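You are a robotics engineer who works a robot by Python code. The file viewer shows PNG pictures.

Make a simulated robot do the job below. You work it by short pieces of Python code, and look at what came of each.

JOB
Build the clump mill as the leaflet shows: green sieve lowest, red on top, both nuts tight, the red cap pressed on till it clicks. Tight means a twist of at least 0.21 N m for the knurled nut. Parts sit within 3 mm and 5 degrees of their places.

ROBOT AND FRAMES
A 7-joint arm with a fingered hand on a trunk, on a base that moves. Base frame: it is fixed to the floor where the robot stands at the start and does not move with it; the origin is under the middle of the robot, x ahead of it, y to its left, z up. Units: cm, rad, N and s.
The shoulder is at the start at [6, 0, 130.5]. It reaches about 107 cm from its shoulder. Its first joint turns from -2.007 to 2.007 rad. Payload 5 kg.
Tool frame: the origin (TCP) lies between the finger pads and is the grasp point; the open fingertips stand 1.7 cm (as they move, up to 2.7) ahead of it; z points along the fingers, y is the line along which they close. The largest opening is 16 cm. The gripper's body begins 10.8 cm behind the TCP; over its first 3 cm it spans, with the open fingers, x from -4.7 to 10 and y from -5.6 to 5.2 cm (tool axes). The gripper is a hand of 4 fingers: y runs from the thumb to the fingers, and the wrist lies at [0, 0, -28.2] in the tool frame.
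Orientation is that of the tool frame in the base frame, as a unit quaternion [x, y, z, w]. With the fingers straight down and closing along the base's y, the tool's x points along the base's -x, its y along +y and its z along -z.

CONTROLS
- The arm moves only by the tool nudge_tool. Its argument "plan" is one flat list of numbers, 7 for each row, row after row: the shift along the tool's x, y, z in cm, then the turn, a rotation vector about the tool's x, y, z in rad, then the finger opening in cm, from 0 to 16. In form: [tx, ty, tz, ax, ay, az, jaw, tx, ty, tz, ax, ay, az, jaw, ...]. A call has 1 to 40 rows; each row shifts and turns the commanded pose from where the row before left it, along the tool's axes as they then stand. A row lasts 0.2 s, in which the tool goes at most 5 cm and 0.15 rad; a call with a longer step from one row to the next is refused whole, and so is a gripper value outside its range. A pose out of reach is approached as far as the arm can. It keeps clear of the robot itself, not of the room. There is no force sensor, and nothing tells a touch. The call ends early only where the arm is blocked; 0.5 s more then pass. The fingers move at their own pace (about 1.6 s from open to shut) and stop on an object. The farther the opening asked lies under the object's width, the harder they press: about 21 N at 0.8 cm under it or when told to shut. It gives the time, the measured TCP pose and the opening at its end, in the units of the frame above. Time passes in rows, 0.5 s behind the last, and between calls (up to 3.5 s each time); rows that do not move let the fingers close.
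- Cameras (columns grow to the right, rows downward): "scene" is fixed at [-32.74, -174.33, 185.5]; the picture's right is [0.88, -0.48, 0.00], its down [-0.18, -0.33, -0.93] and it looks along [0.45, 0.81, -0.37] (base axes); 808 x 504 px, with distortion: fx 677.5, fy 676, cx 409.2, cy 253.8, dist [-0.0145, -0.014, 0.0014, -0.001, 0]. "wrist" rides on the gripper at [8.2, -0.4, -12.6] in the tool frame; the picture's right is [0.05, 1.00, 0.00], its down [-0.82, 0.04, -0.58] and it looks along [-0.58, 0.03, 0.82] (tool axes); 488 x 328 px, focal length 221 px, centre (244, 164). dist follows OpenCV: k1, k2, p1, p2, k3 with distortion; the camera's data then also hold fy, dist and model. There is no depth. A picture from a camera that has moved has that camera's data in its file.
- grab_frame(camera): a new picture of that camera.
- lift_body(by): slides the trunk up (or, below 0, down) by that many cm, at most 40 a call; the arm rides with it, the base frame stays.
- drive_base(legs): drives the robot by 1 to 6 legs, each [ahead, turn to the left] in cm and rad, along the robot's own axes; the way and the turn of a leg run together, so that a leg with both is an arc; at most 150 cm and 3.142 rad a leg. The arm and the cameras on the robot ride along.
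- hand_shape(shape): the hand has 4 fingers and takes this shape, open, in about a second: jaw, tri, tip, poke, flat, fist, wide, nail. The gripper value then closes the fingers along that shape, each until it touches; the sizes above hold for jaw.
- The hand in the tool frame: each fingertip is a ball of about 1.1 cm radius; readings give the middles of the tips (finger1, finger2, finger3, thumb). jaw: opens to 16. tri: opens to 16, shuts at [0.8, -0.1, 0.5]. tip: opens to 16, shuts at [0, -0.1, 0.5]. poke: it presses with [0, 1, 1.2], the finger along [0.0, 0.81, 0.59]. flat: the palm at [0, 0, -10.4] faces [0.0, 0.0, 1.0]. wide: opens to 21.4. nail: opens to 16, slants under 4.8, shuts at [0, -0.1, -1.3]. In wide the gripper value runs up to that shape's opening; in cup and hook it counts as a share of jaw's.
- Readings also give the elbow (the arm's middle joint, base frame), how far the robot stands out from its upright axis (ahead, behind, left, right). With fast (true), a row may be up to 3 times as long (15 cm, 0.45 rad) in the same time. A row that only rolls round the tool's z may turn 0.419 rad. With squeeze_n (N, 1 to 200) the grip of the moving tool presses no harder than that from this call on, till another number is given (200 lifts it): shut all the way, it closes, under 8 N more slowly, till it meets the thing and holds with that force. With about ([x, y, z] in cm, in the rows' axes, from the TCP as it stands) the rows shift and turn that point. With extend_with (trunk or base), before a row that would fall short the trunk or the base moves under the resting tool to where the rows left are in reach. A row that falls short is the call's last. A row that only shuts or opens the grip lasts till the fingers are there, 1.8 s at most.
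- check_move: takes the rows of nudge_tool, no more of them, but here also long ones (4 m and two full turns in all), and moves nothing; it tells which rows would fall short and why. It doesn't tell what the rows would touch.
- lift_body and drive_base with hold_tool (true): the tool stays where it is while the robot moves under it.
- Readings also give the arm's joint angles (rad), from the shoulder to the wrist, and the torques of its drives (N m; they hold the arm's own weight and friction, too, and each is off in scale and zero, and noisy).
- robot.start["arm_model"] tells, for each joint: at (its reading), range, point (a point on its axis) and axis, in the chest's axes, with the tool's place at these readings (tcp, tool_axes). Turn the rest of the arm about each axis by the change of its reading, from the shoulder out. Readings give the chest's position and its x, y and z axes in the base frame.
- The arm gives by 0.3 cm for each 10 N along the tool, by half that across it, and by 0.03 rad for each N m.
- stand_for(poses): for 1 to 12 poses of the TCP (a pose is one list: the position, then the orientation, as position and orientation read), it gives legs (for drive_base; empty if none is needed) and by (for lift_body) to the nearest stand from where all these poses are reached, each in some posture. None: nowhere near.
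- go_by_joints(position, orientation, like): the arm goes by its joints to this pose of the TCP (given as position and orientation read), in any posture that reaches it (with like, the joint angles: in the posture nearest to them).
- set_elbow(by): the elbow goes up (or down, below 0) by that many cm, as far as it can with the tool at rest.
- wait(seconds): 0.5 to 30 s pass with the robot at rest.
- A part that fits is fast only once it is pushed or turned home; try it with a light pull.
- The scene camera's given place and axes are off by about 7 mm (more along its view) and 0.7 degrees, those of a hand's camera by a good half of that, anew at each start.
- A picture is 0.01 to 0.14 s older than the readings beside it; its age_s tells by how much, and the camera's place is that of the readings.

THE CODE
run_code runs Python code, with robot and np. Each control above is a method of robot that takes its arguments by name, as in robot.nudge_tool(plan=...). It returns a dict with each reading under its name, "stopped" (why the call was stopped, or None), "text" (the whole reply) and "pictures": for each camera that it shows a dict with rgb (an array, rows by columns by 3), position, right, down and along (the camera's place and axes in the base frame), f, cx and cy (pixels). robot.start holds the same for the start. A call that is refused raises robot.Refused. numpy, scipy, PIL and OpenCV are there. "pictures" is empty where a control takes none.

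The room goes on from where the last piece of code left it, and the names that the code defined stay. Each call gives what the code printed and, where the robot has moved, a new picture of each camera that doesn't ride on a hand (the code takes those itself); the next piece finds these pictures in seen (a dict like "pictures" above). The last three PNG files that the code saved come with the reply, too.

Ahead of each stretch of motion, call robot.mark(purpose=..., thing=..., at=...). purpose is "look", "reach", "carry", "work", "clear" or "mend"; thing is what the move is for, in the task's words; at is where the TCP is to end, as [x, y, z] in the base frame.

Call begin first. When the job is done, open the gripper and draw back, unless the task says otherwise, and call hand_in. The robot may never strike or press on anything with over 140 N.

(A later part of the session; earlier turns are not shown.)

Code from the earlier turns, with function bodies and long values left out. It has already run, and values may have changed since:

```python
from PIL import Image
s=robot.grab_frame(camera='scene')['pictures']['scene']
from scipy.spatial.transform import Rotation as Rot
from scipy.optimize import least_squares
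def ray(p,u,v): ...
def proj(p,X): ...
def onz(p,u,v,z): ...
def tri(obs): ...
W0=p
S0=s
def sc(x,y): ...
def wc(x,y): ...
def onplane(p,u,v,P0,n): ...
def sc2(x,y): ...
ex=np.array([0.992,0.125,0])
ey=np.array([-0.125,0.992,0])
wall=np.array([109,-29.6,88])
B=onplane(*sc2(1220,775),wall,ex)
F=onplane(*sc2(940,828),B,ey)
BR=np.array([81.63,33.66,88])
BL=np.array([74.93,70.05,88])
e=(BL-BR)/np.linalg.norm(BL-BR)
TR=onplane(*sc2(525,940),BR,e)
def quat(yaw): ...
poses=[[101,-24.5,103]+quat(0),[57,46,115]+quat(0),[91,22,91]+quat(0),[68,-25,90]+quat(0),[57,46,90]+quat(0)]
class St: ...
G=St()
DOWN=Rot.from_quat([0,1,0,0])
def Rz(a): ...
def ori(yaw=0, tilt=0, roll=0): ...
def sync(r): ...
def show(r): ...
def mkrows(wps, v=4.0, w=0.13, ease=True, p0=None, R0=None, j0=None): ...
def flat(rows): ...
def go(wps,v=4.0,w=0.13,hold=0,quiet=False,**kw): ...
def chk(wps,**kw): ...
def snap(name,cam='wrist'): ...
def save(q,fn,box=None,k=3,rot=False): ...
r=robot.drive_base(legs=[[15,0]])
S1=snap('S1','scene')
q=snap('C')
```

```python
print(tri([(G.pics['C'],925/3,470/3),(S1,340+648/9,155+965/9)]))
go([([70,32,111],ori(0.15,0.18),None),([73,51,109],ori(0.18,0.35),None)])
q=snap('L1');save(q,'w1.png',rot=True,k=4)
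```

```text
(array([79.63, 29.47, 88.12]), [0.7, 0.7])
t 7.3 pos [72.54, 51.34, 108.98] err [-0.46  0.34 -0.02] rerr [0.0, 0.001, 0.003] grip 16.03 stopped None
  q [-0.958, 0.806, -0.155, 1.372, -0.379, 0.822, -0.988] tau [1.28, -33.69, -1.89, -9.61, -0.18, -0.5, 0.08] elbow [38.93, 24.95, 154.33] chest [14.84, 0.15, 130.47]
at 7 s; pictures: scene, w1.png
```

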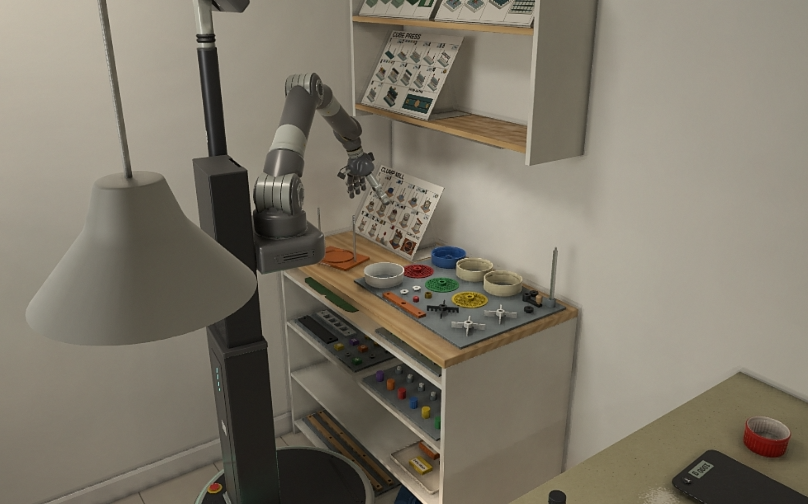

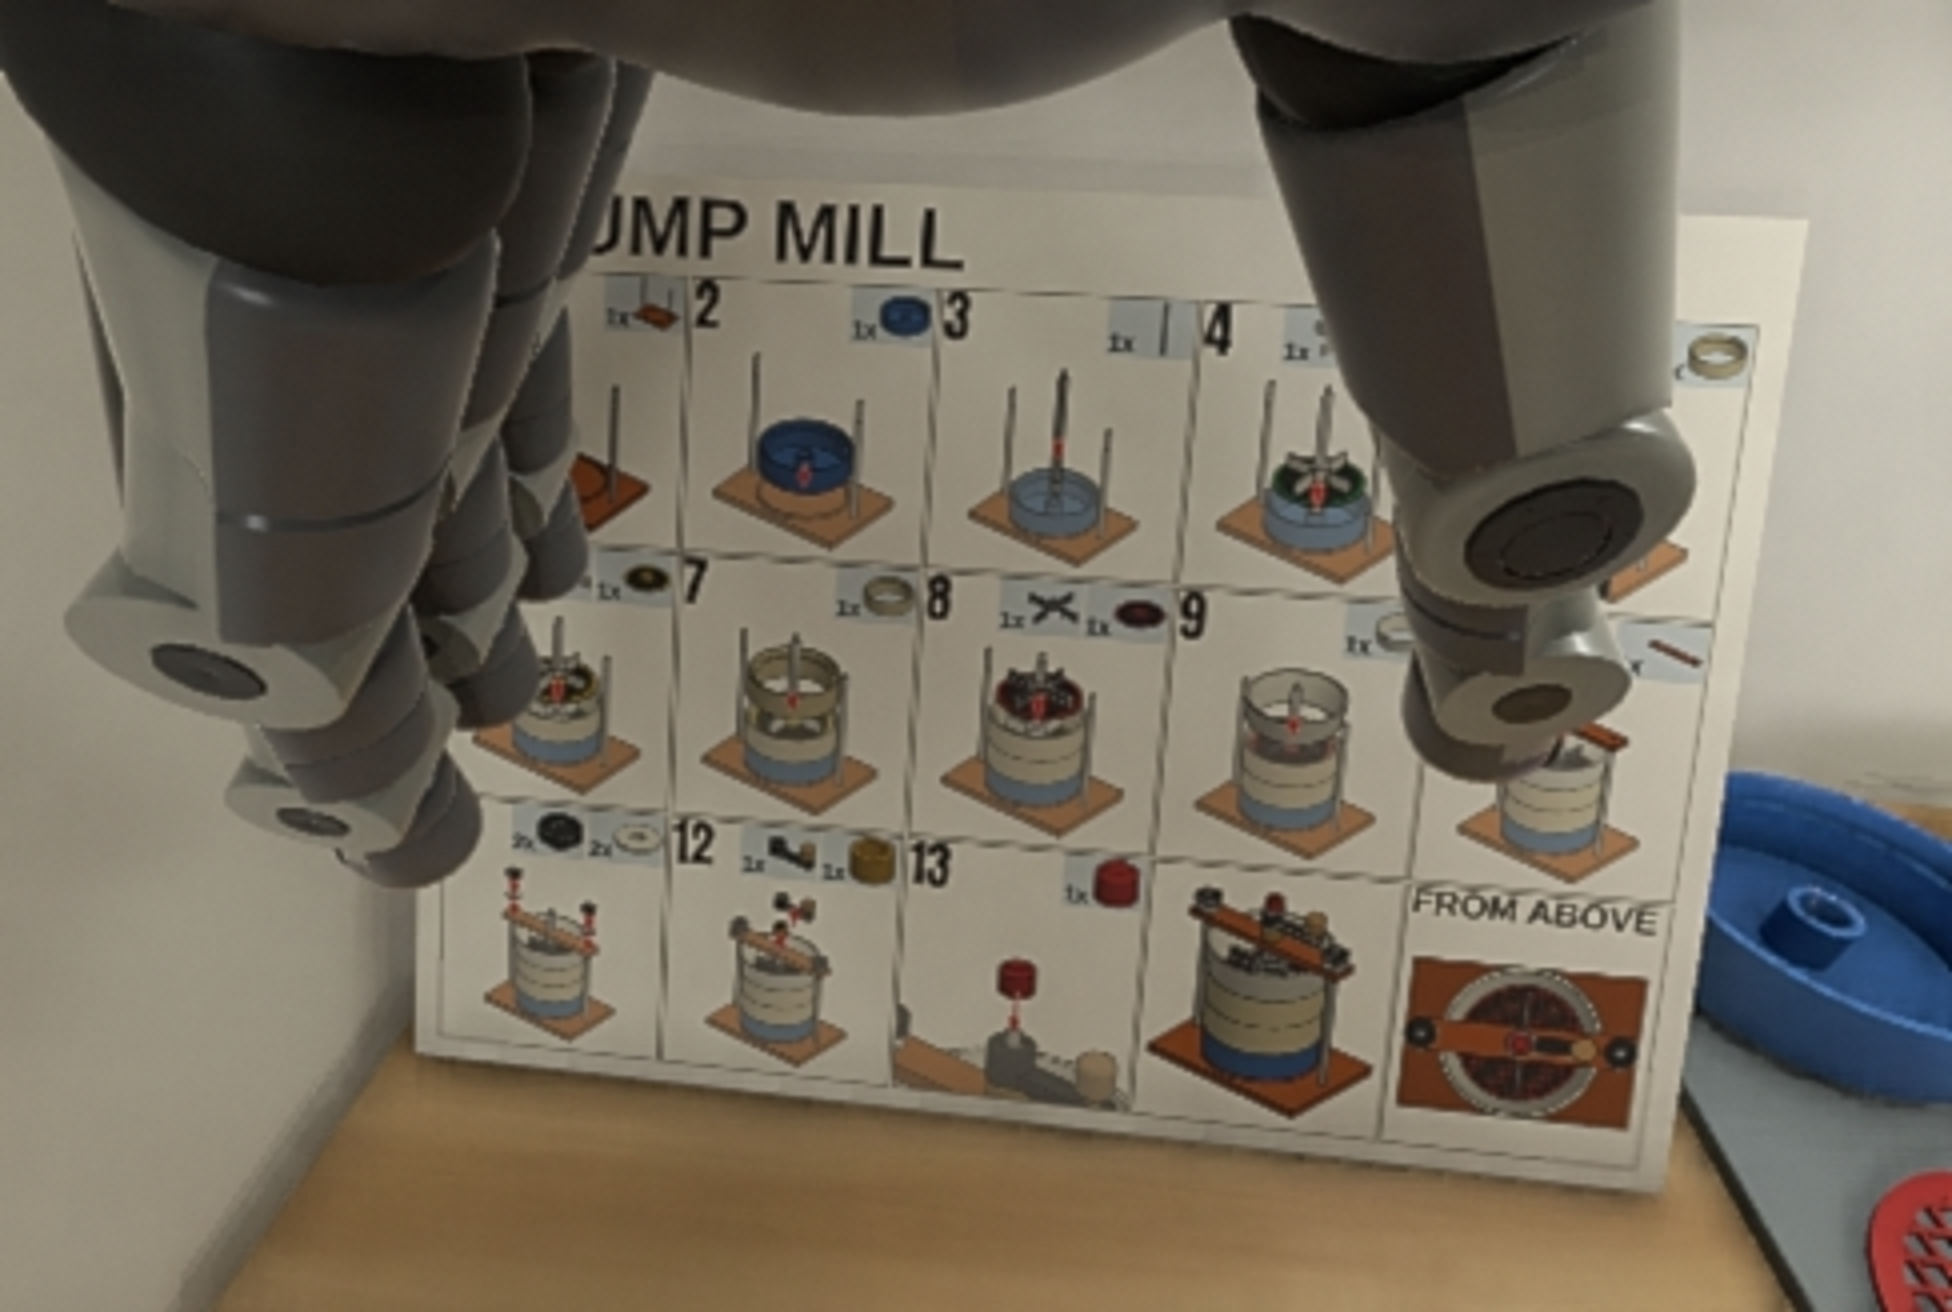

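```python
ims=[robot.grab_frame(camera='wrist')['pictures']['wrist']['rgb'].astype(float) for _ in range(6)]
avg=np.mean(ims,0).astype(np.uint8)
im=Image.fromarray(avg).rotate(180)
im.crop((105,195,290,285)).resize((1850,900),Image.LANCZOS).save('a.png')
im.crop((270,140,440,300)).resize((1530,1440),Image.LANCZOS).save('b.png')
im.crop((160,65,360,215)).resize((1800,1350),Image.LANCZOS).save('c.png')
```

```text
at 7 s; pictures: a.png, b.png, c.png
```

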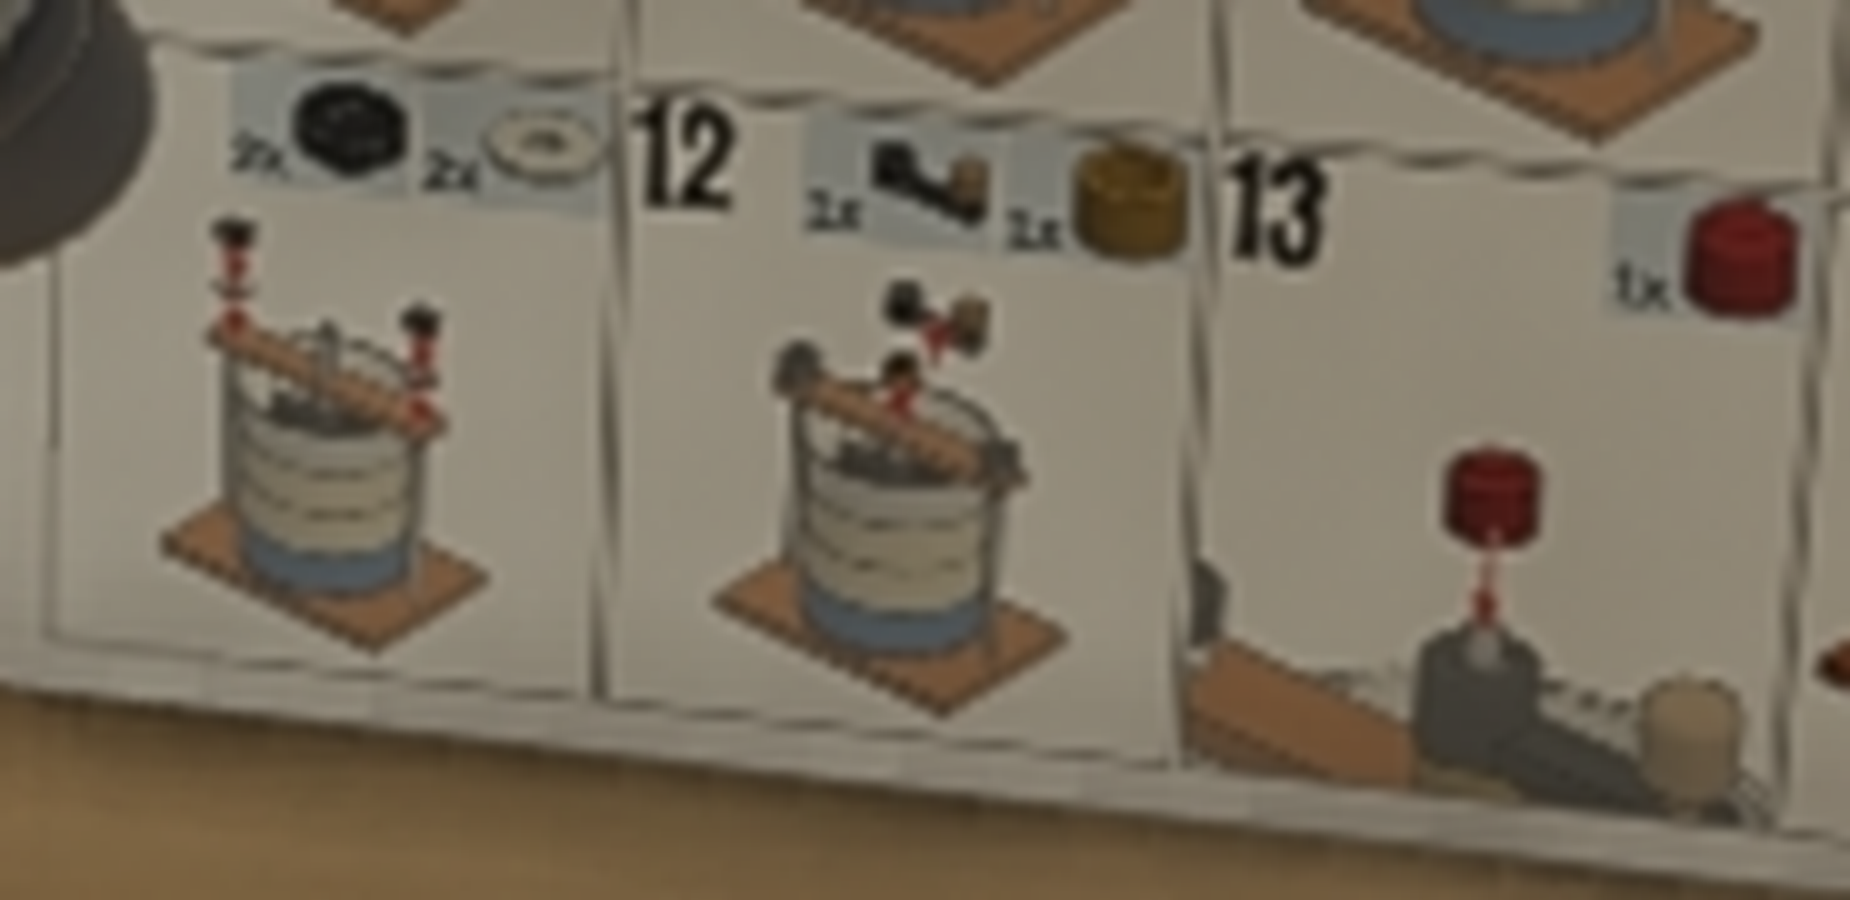

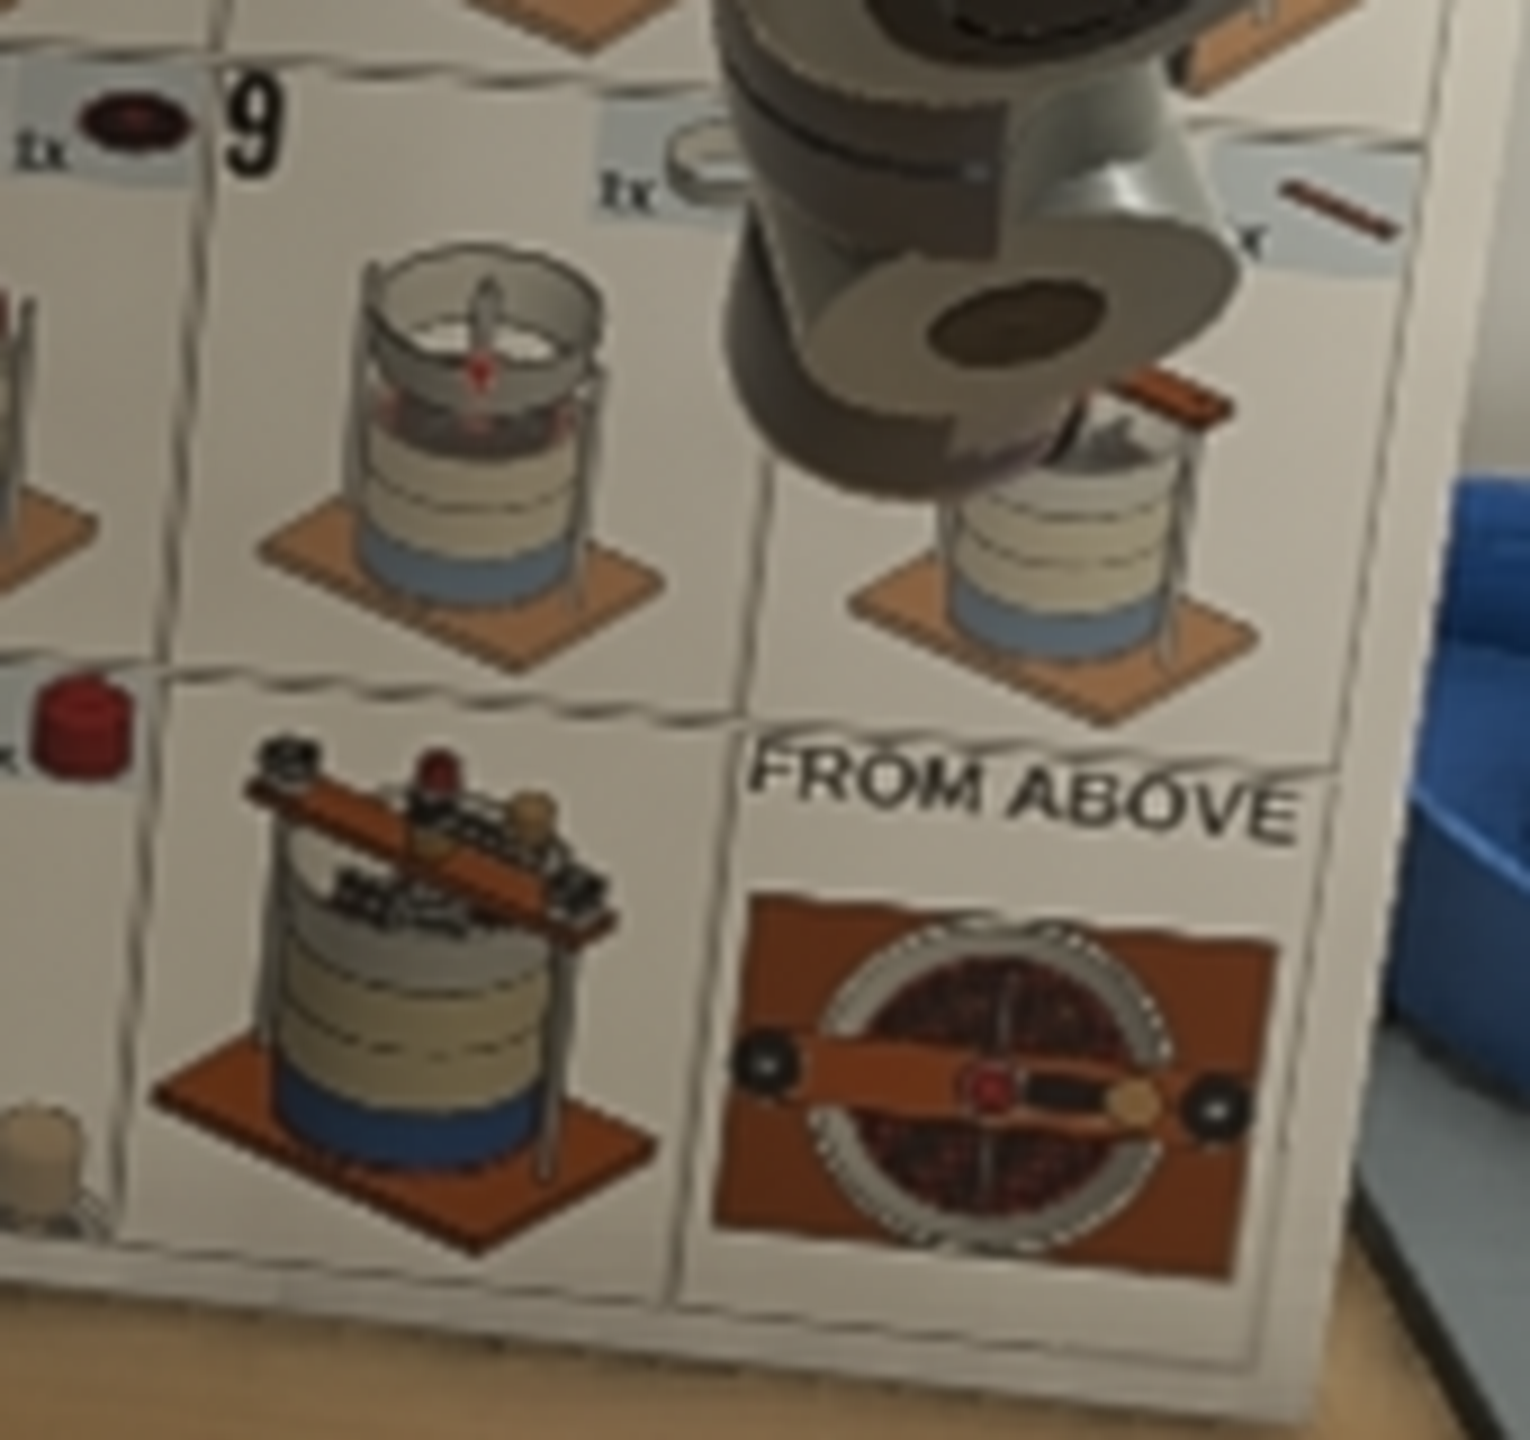

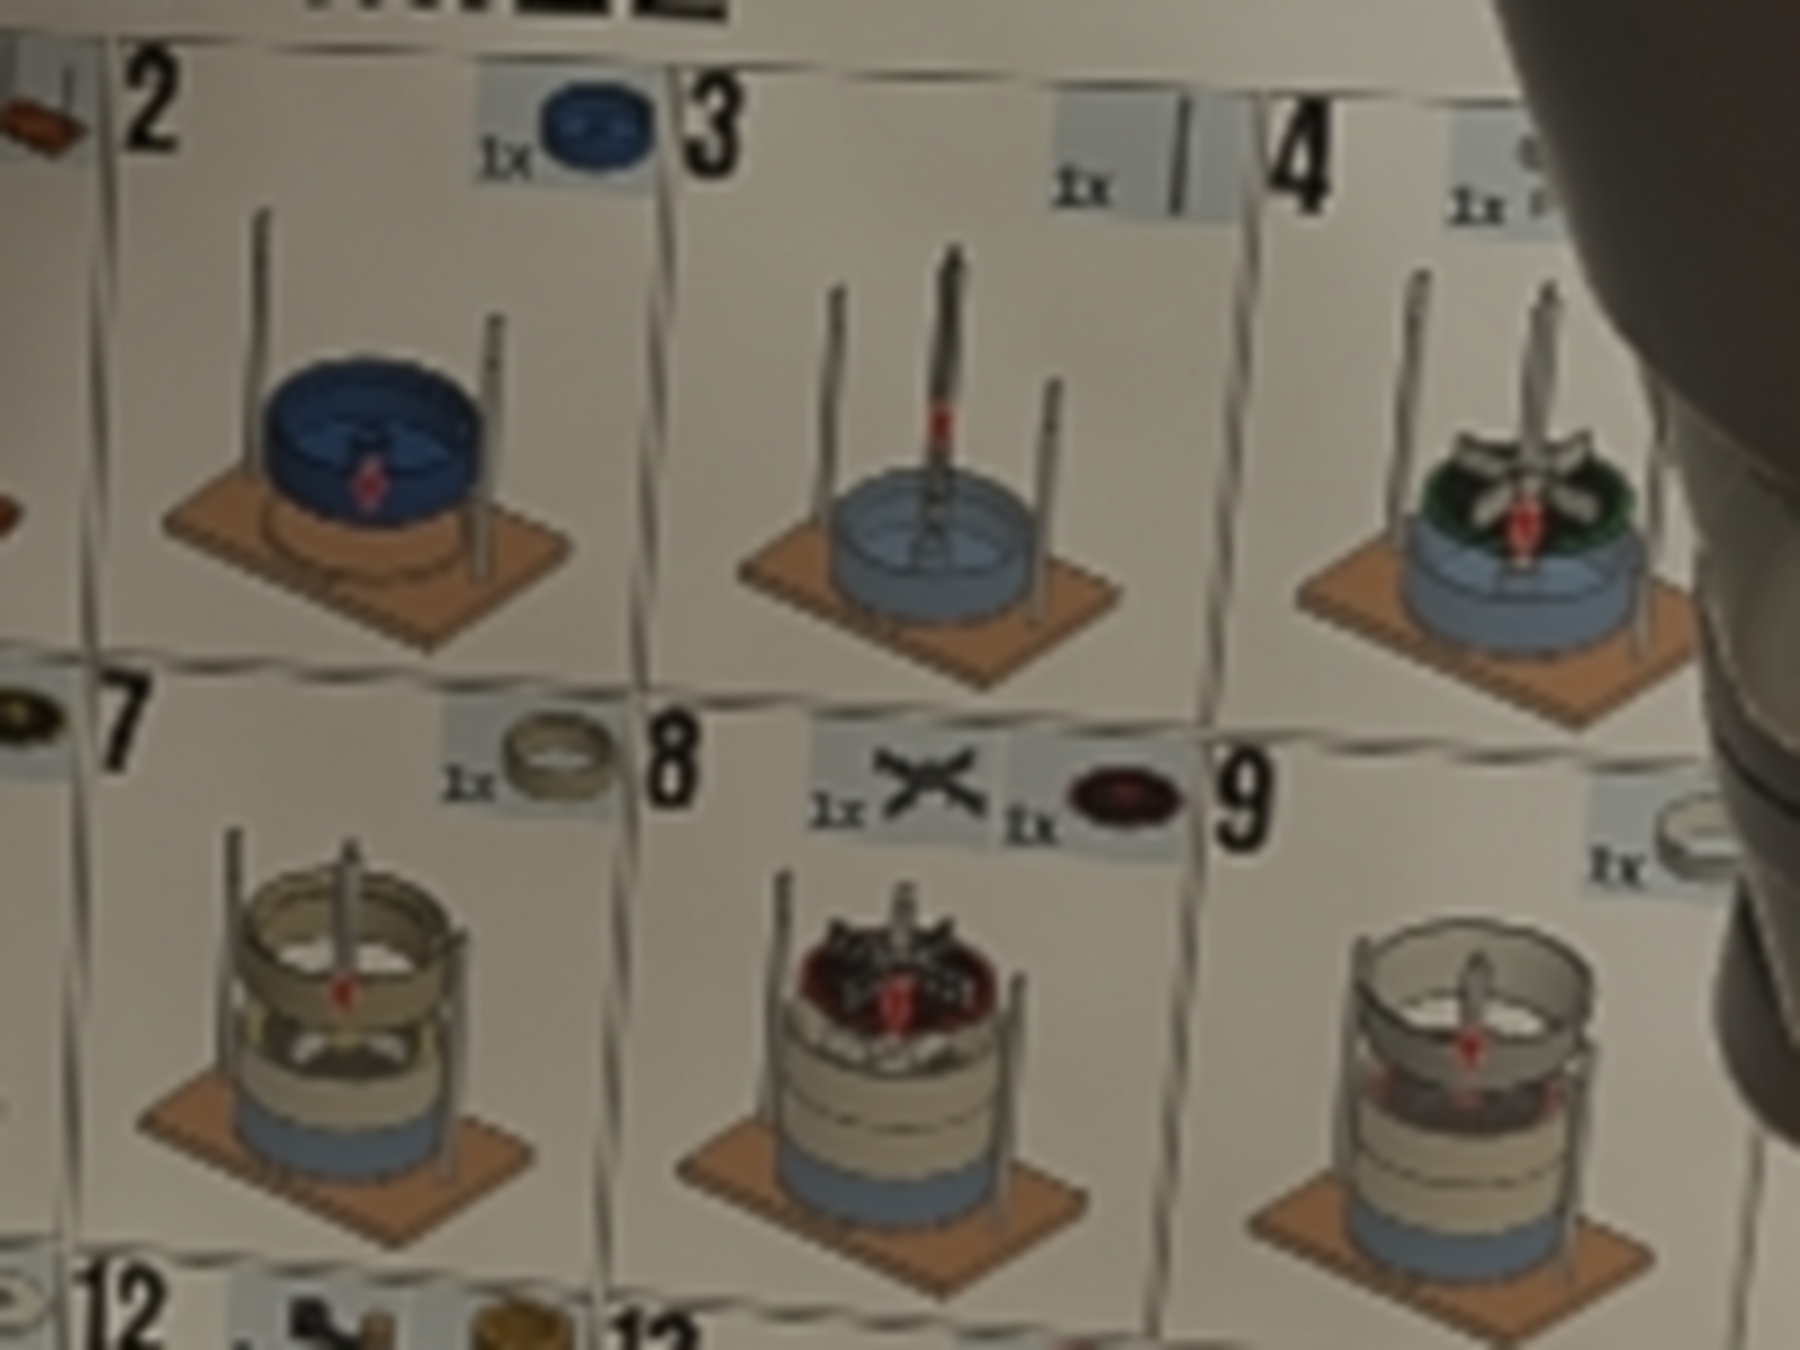

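```python
robot.mark(purpose='look',thing='base with rods',at=[54,44,113])
go([([66,48.5,113],ori(0.3,0.2),None),([54,44,113],ori(0.42,0.0),None)])
q=snap('D');save(q,'w1.png',k=4)
```

```text
t 9.1 pos [53.78, 44.06, 112.78] err [-0.22  0.06 -0.22] rerr [0.003, -0.003, 0.003] grip 16.03 stopped None
  q [-0.897, 0.494, 0.035, 1.756, -0.302, 1.04, -1.326] tau [0.28, -26.99, 0.51, -9.39, -0.01, -0.01, 0.24] elbow [34.14, 17.36, 162.71] chest [14.86, 0.09, 130.32]
at 9 s; pictures: scene, w1.png
```

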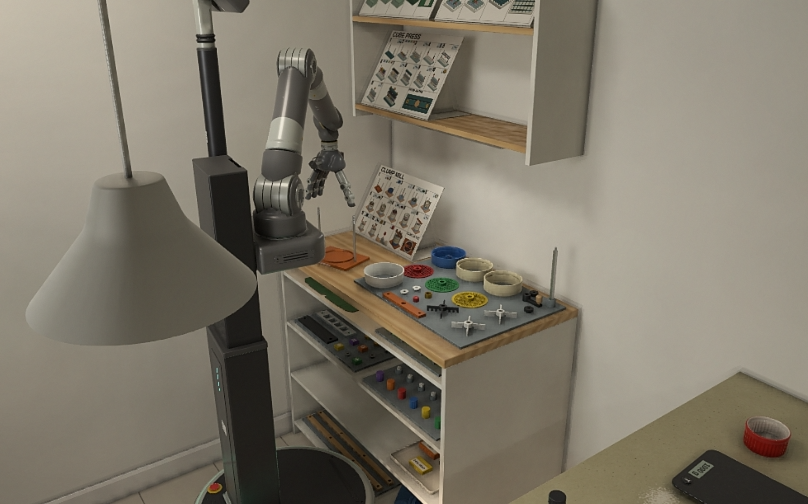

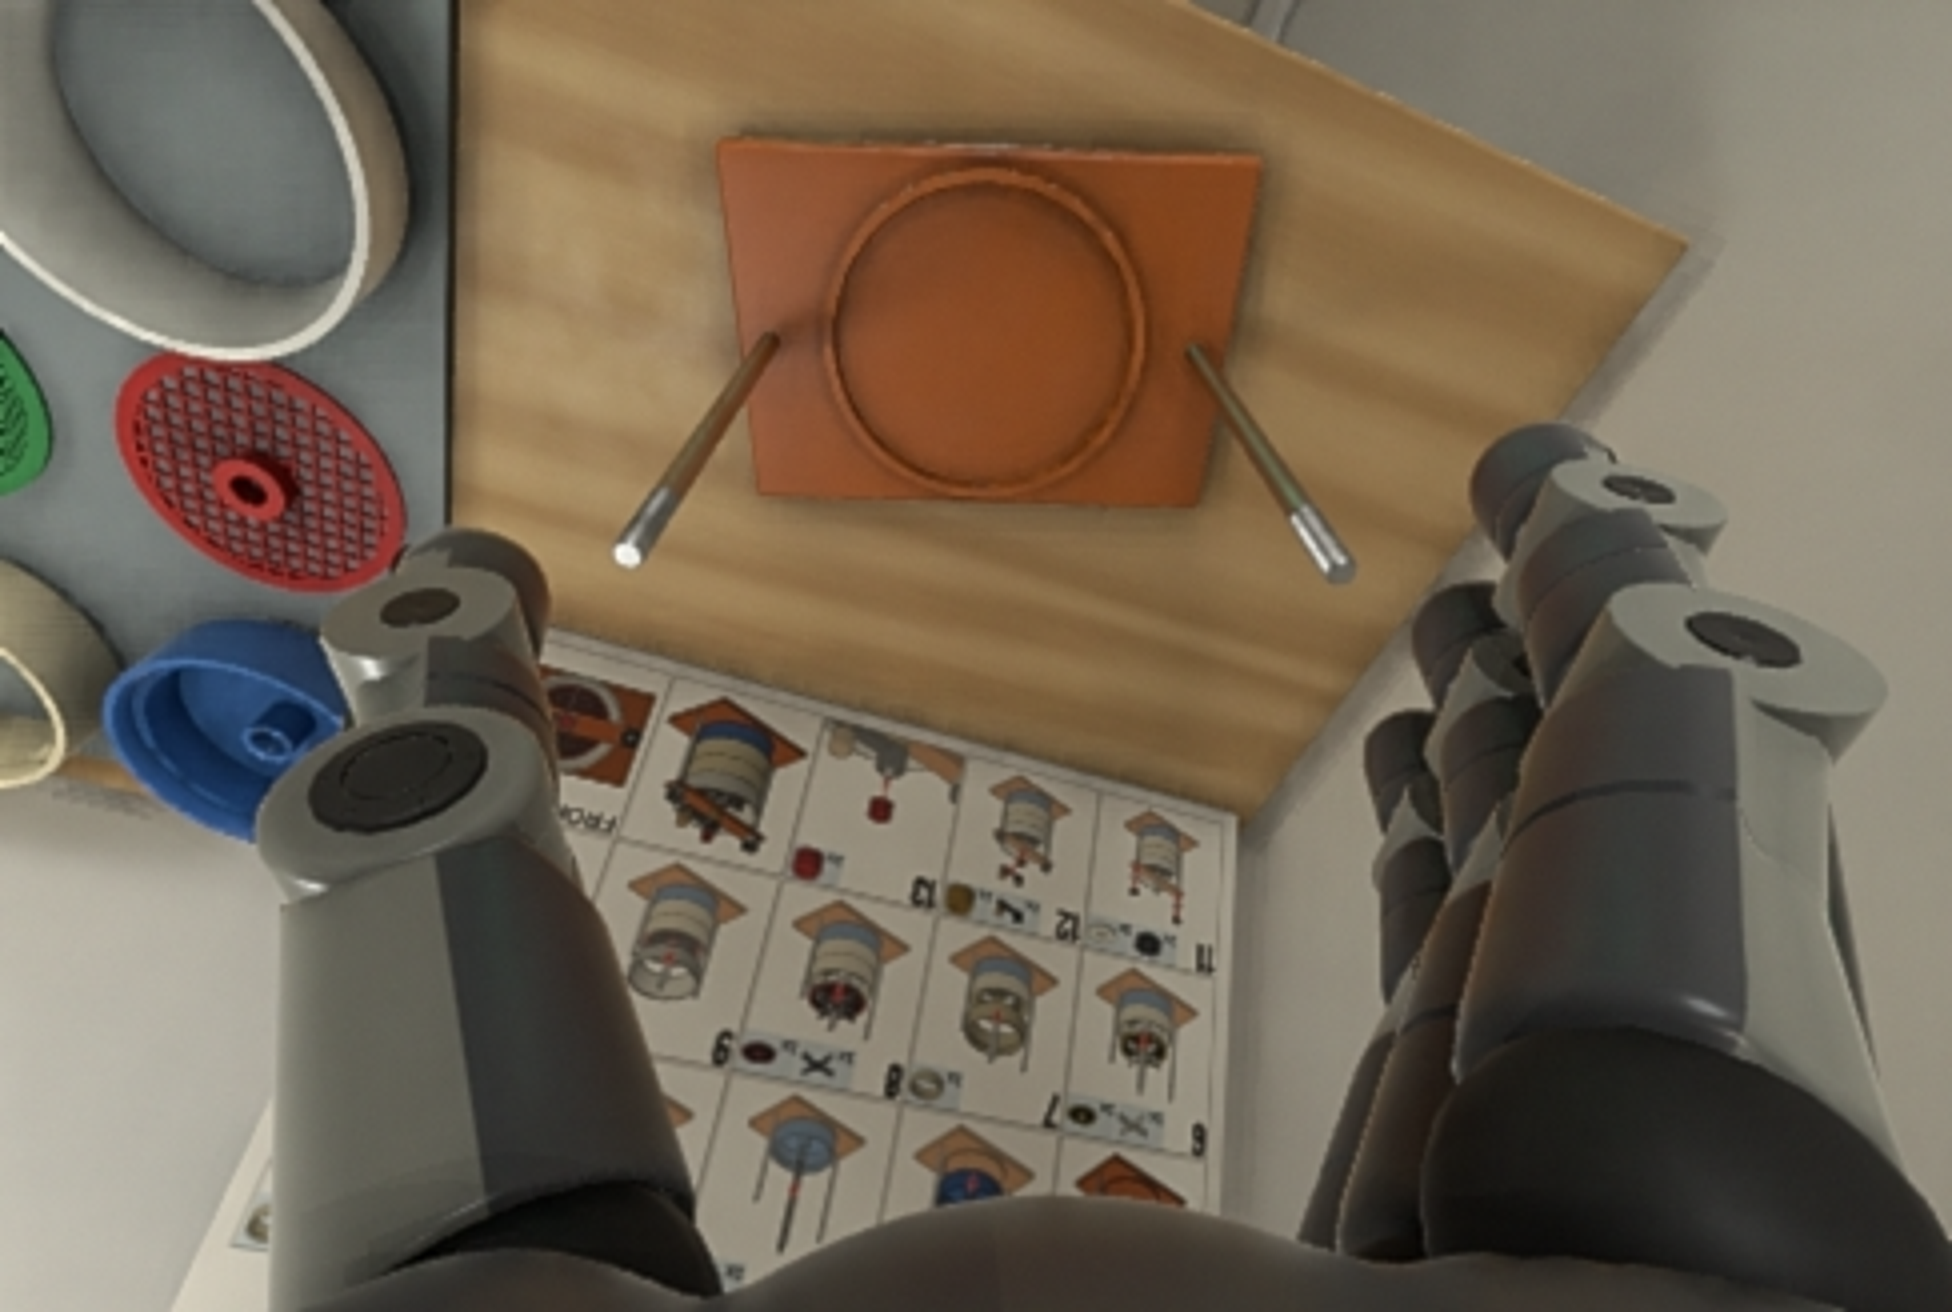

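```python
W0['tcp']=np.array(robot.start['position']);W0['quat']=np.array(robot.start['orientation'])
for n in ['W0','A','B','C','L1','D']:
    q=G.pics[n];Rm=Rot.from_quat(q['quat'])
    print(n,Rm.inv().apply(q['position']-q['tcp']),np.round(Rm.inv().apply(np.array([q['right'],q['down'],q['along']])),4).tolist())
OBS={'W0':(3,dict(rot1=(758,565),rot2=(767,676),black=(932,560),yellow=(934,662),barR=(968,467),nut1=(743,735),corner=(610,343),matc=(655,452))),
'A':(3,dict(rot1=(771,384),rot2=(779,543),black=(986,384),yellow=(973,527),barR=(1031,250),barC=(1184,238),barL=(1341,227),wash1=(1276,320),nut1=(750,625),nut2=(836,696),crank=(828,675),knob=(765,685),corner=(588,90),matc=(642,237))),
'B':(3,dict(rot1=(224,206),black=(573,217),cap=(859,138),wash1=(1033,132),wash2=(1006,267),bush=(850,274),yellow=(640,470),green=(931,463),crank=(494,683),nut2=(526,711))),
'C':(3,dict(cap=(235,25),wash1=(416,35),wash2=(448,185),bush=(283,180),yellow=(149,391),green=(452,398),red=(749,407),blue=(742,630),rodRb=(1288,90),bc4=(1225,270),crank=(85,615))),
'D':(4,dict(red=(249,489),blue=(268,742),rodRb=(770,340),rodLb=(1194,352),rodRt=(628,553),rodLt=(1340,571),bc1=(720,141),bc2=(1261,157),bc3=(1198,505),bc4=(759,493),cornerL=(1688,243))),
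'L1':(4,dict(blue=(1952-1826,1312-912)))}
SO=dict(corner=(875,1055),matc=(955,988),rot1=(993,862),rot2=(1153,803),black=(865,775),yellow=(1000,733),barR=(748,815),barC=(667,766),barL=(589,720),nut1=(1295,790),nut2=(1320,710),crank=(1283,718),knob=(1346,728),green=(860,659),wash1=(671,707),wash2=(733,689),bush=(792,716),cap=(730,738),rodRb=(427,555),rodLb=(253,505),rodRt=(419,327),rodLt=(241,288),bc1=(378,593),bc2=(180,538),bc3=(300,482),bc4=(497,542),cornerL=(35,492))
obs=[]
for n,(k,d) in OBS.items():
    for nm,(x,y) in d.items(): obs.append((n,nm,x/k-0.5,y/k-0.5))
for nm,(x,y) in SO.items(): obs.append(('S0',nm,270+x/5-0.5,150+y/5-0.5))
def cam(q,cw=None,dp=None):
    # corrected camera. cw: mount correction in camera axes; dp: pose noise
    M=np.array([q['right'],q['down'],q['along']],float).T
    U,_,Vt=np.linalg.svd(M);M=U@Vt
    pos=np.array(q['position'],float)
    if cw is None: cw=G.cs if 'dist' in q else G.cw
    pos=pos+M@cw[:3];M=M@Rot.from_rotvec(cw[3:6]).as_matrix()
    if dp is not None:
        Rd=Rot.from_rotvec(dp[3:]).as_matrix();pos=q['tcp']+Rd@(pos-q['tcp'])+dp[:3];M=Rd@M
    o=dict(q);o.update(position=pos,right=M[:,0],down=M[:,1],along=M[:,2]);return o
names=sorted({o[1] for o in obs});views=list(OBS)
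X0=np.array([tri([(G.pics[v],a,b) for v,nm,a,b in obs if nm==n])[0] for n in names])
def res(x):
    cw,cs=x[:6],x[6:12];dps=x[12:12+6*len(views)].reshape(-1,6);X=x[12+6*len(views):].reshape(-1,3)
    C={v:cam(G.pics[v],cw,dps[i]) for i,v in enumerate(views)};C['S0']=cam(S0,cs)
    r_=[(proj(C[v],X[names.index(nm)])[0]-(a,b))/0.4 for v,nm,a,b in obs]
    return np.concatenate(r_+[cw[:3]/0.3,cw[3:]/0.006,cs[:3]/0.7,cs[3:]/0.012,(dps[:,:3]/0.06).ravel(),(dps[:,3:]/0.002).ravel()])
sol=least_squares(res,np.concatenate([np.zeros(12+6*len(views)),X0.ravel()]),loss='soft_l1')
x=sol.x;G.cw=x[:6];G.cs=x[6:12]
print(np.round(x[:12],4).tolist(),np.sqrt(np.mean(sol.fun**2)))
PT=dict(zip(names,x[12+6*len(views):].reshape(-1,3)))
for n in names: print(n,PT[n])
cov=np.linalg.inv(sol.jac.T@sol.jac);print(np.round(np.sqrt(np.diag(cov))[:12],4).tolist())
```

```text
W0 [  8.25  -0.58 -12.53] [[0.052, 0.9987, 0.0007], [-0.8156, 0.0429, -0.5771], [-0.5763, 0.0294, 0.8167]]
A [  8.08  -0.33 -12.44] [[0.0516, 0.9987, 0.0026], [-0.8148, 0.0435, -0.5782], [-0.5775, 0.0277, 0.816]]
B [  8.23  -0.29 -12.53] [[0.0523, 0.9987, 0.002], [-0.8138, 0.0438, -0.5794], [-0.5788, 0.0287, 0.815]]
C [  8.22  -0.54 -12.58] [[0.0503, 0.9988, -0.0016], [-0.816, 0.0401, -0.5767], [-0.5758, 0.0303, 0.817]]
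L1 [  8.16  -0.55 -12.59] [[0.051, 0.9987, 0.0027], [-0.8168, 0.0432, -0.5754], [-0.5748, 0.0272, 0.8179]]
D [  8.12  -0.38 -12.6 ] [[0.052, 0.9987, 0.0016], [-0.8151, 0.0434, -0.5775], [-0.5769, 0.0287, 0.8162]]
[0.1109, -0.2989, -0.6438, 0.0008, 0.0007, -0.0022, 0.2034, 0.7617, -0.4508, -0.0006, -0.0068, -0.0] 0.8661816380236426
barC [57.84 -2.72 89.56]
barL [56.77  6.   89.4 ]
barR [ 58.98 -11.26  89.61]
bc1 [53.11 33.3  89.03]
bc2 [44.56 51.01 88.71]
bc3 [57.02 57.1  88.82]
bc4 [65.53 39.11 88.98]
black [ 66.77 -12.15  90.87]
blue [89.32 21.26 91.24]
bush [67.98 -0.91 90.04]
cap [62.99 -1.56 89.81]
corner [ 52.74 -36.48  87.41]
cornerL [39.11 68.34 87.47]
crank [ 95.01 -17.97  90.82]
green [76.75  4.99 90.1 ]
knob [ 95.43 -23.52  92.07]
matc [ 59.91 -33.59  88.27]
nut1 [ 90.39 -25.16  89.88]
nut2 [ 99.09 -16.56  89.86]
red [75.07 19.25 90.05]
rodLb [51.35 52.68 89.49]
rodLt [ 51.44  52.94 106.83]
rodRb [58.84 37.28 89.33]
rodRt [ 58.83  37.34 107.07]
rot1 [ 67.78 -25.48  90.76]
rot2 [ 80.58 -23.71  90.77]
wash1 [62.18  4.87 89.79]
wash2 [67.13  5.55 89.8 ]
yellow [78.69 -9.39 90.13]
[0.2862, 0.3446, 0.4269, 0.0036, 0.0029, 0.0023, 0.5049, 0.894, 0.5792, 0.0039, 0.0024, 0.0039]
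at 9 s; pictures: none, as the robot has not moved
```

```python
r=robot.grab_frame(camera='wrist');print(r.keys());print(r['text']);print({k:v for k,v in r['pictures']['wrist'].items() if k!='rgb'});print(G.pics['D']['position'],G.pics['D']['tcp'])
def crop(q,box,k):
    im=Image.fromarray(q['rgb']).crop(box);return im.resize((int(im.width*k),int(im.height*k)),Image.BICUBIC)
def gam(im,g=0.7):
    return Image.fromarray((255*(np.array(im)/255.)**g).astype(np.uint8))
gam(crop(G.pics['C'],(130,85,300,250),9)).save('a.png')
gam(crop(G.pics['B'],(20,20,240,115),8)).save('b.png')
S2=np.mean([robot.grab_frame(camera='scene')['pictures']['scene']['rgb'] for _ in range(8)],0)
Sa=dict(S0);Sa['rgb']=S2.astype(np.uint8);G.pics['Sa']=Sa
gam(crop(Sa,(355,235,575,345),9)).save('c.png')
```

```text
dict_keys(['stopped', 'text', 'taken', 'pictures'])
taken
{'position': array([ 46.49,  40.35, 125.34]), 'right': array([-0.46,  0.89, -0.  ]), 'down': array([0.72, 0.37, 0.58]), 'along': array([ 0.52,  0.27, -0.81]), 'f': 220.6, 'cx': 244.0, 'cy': 164.0, 'age_s': 0.035}
[ 46.49  40.35 125.34] [ 53.78  44.06 112.78]
at 9 s; pictures: a.png, b.png, c.png
```

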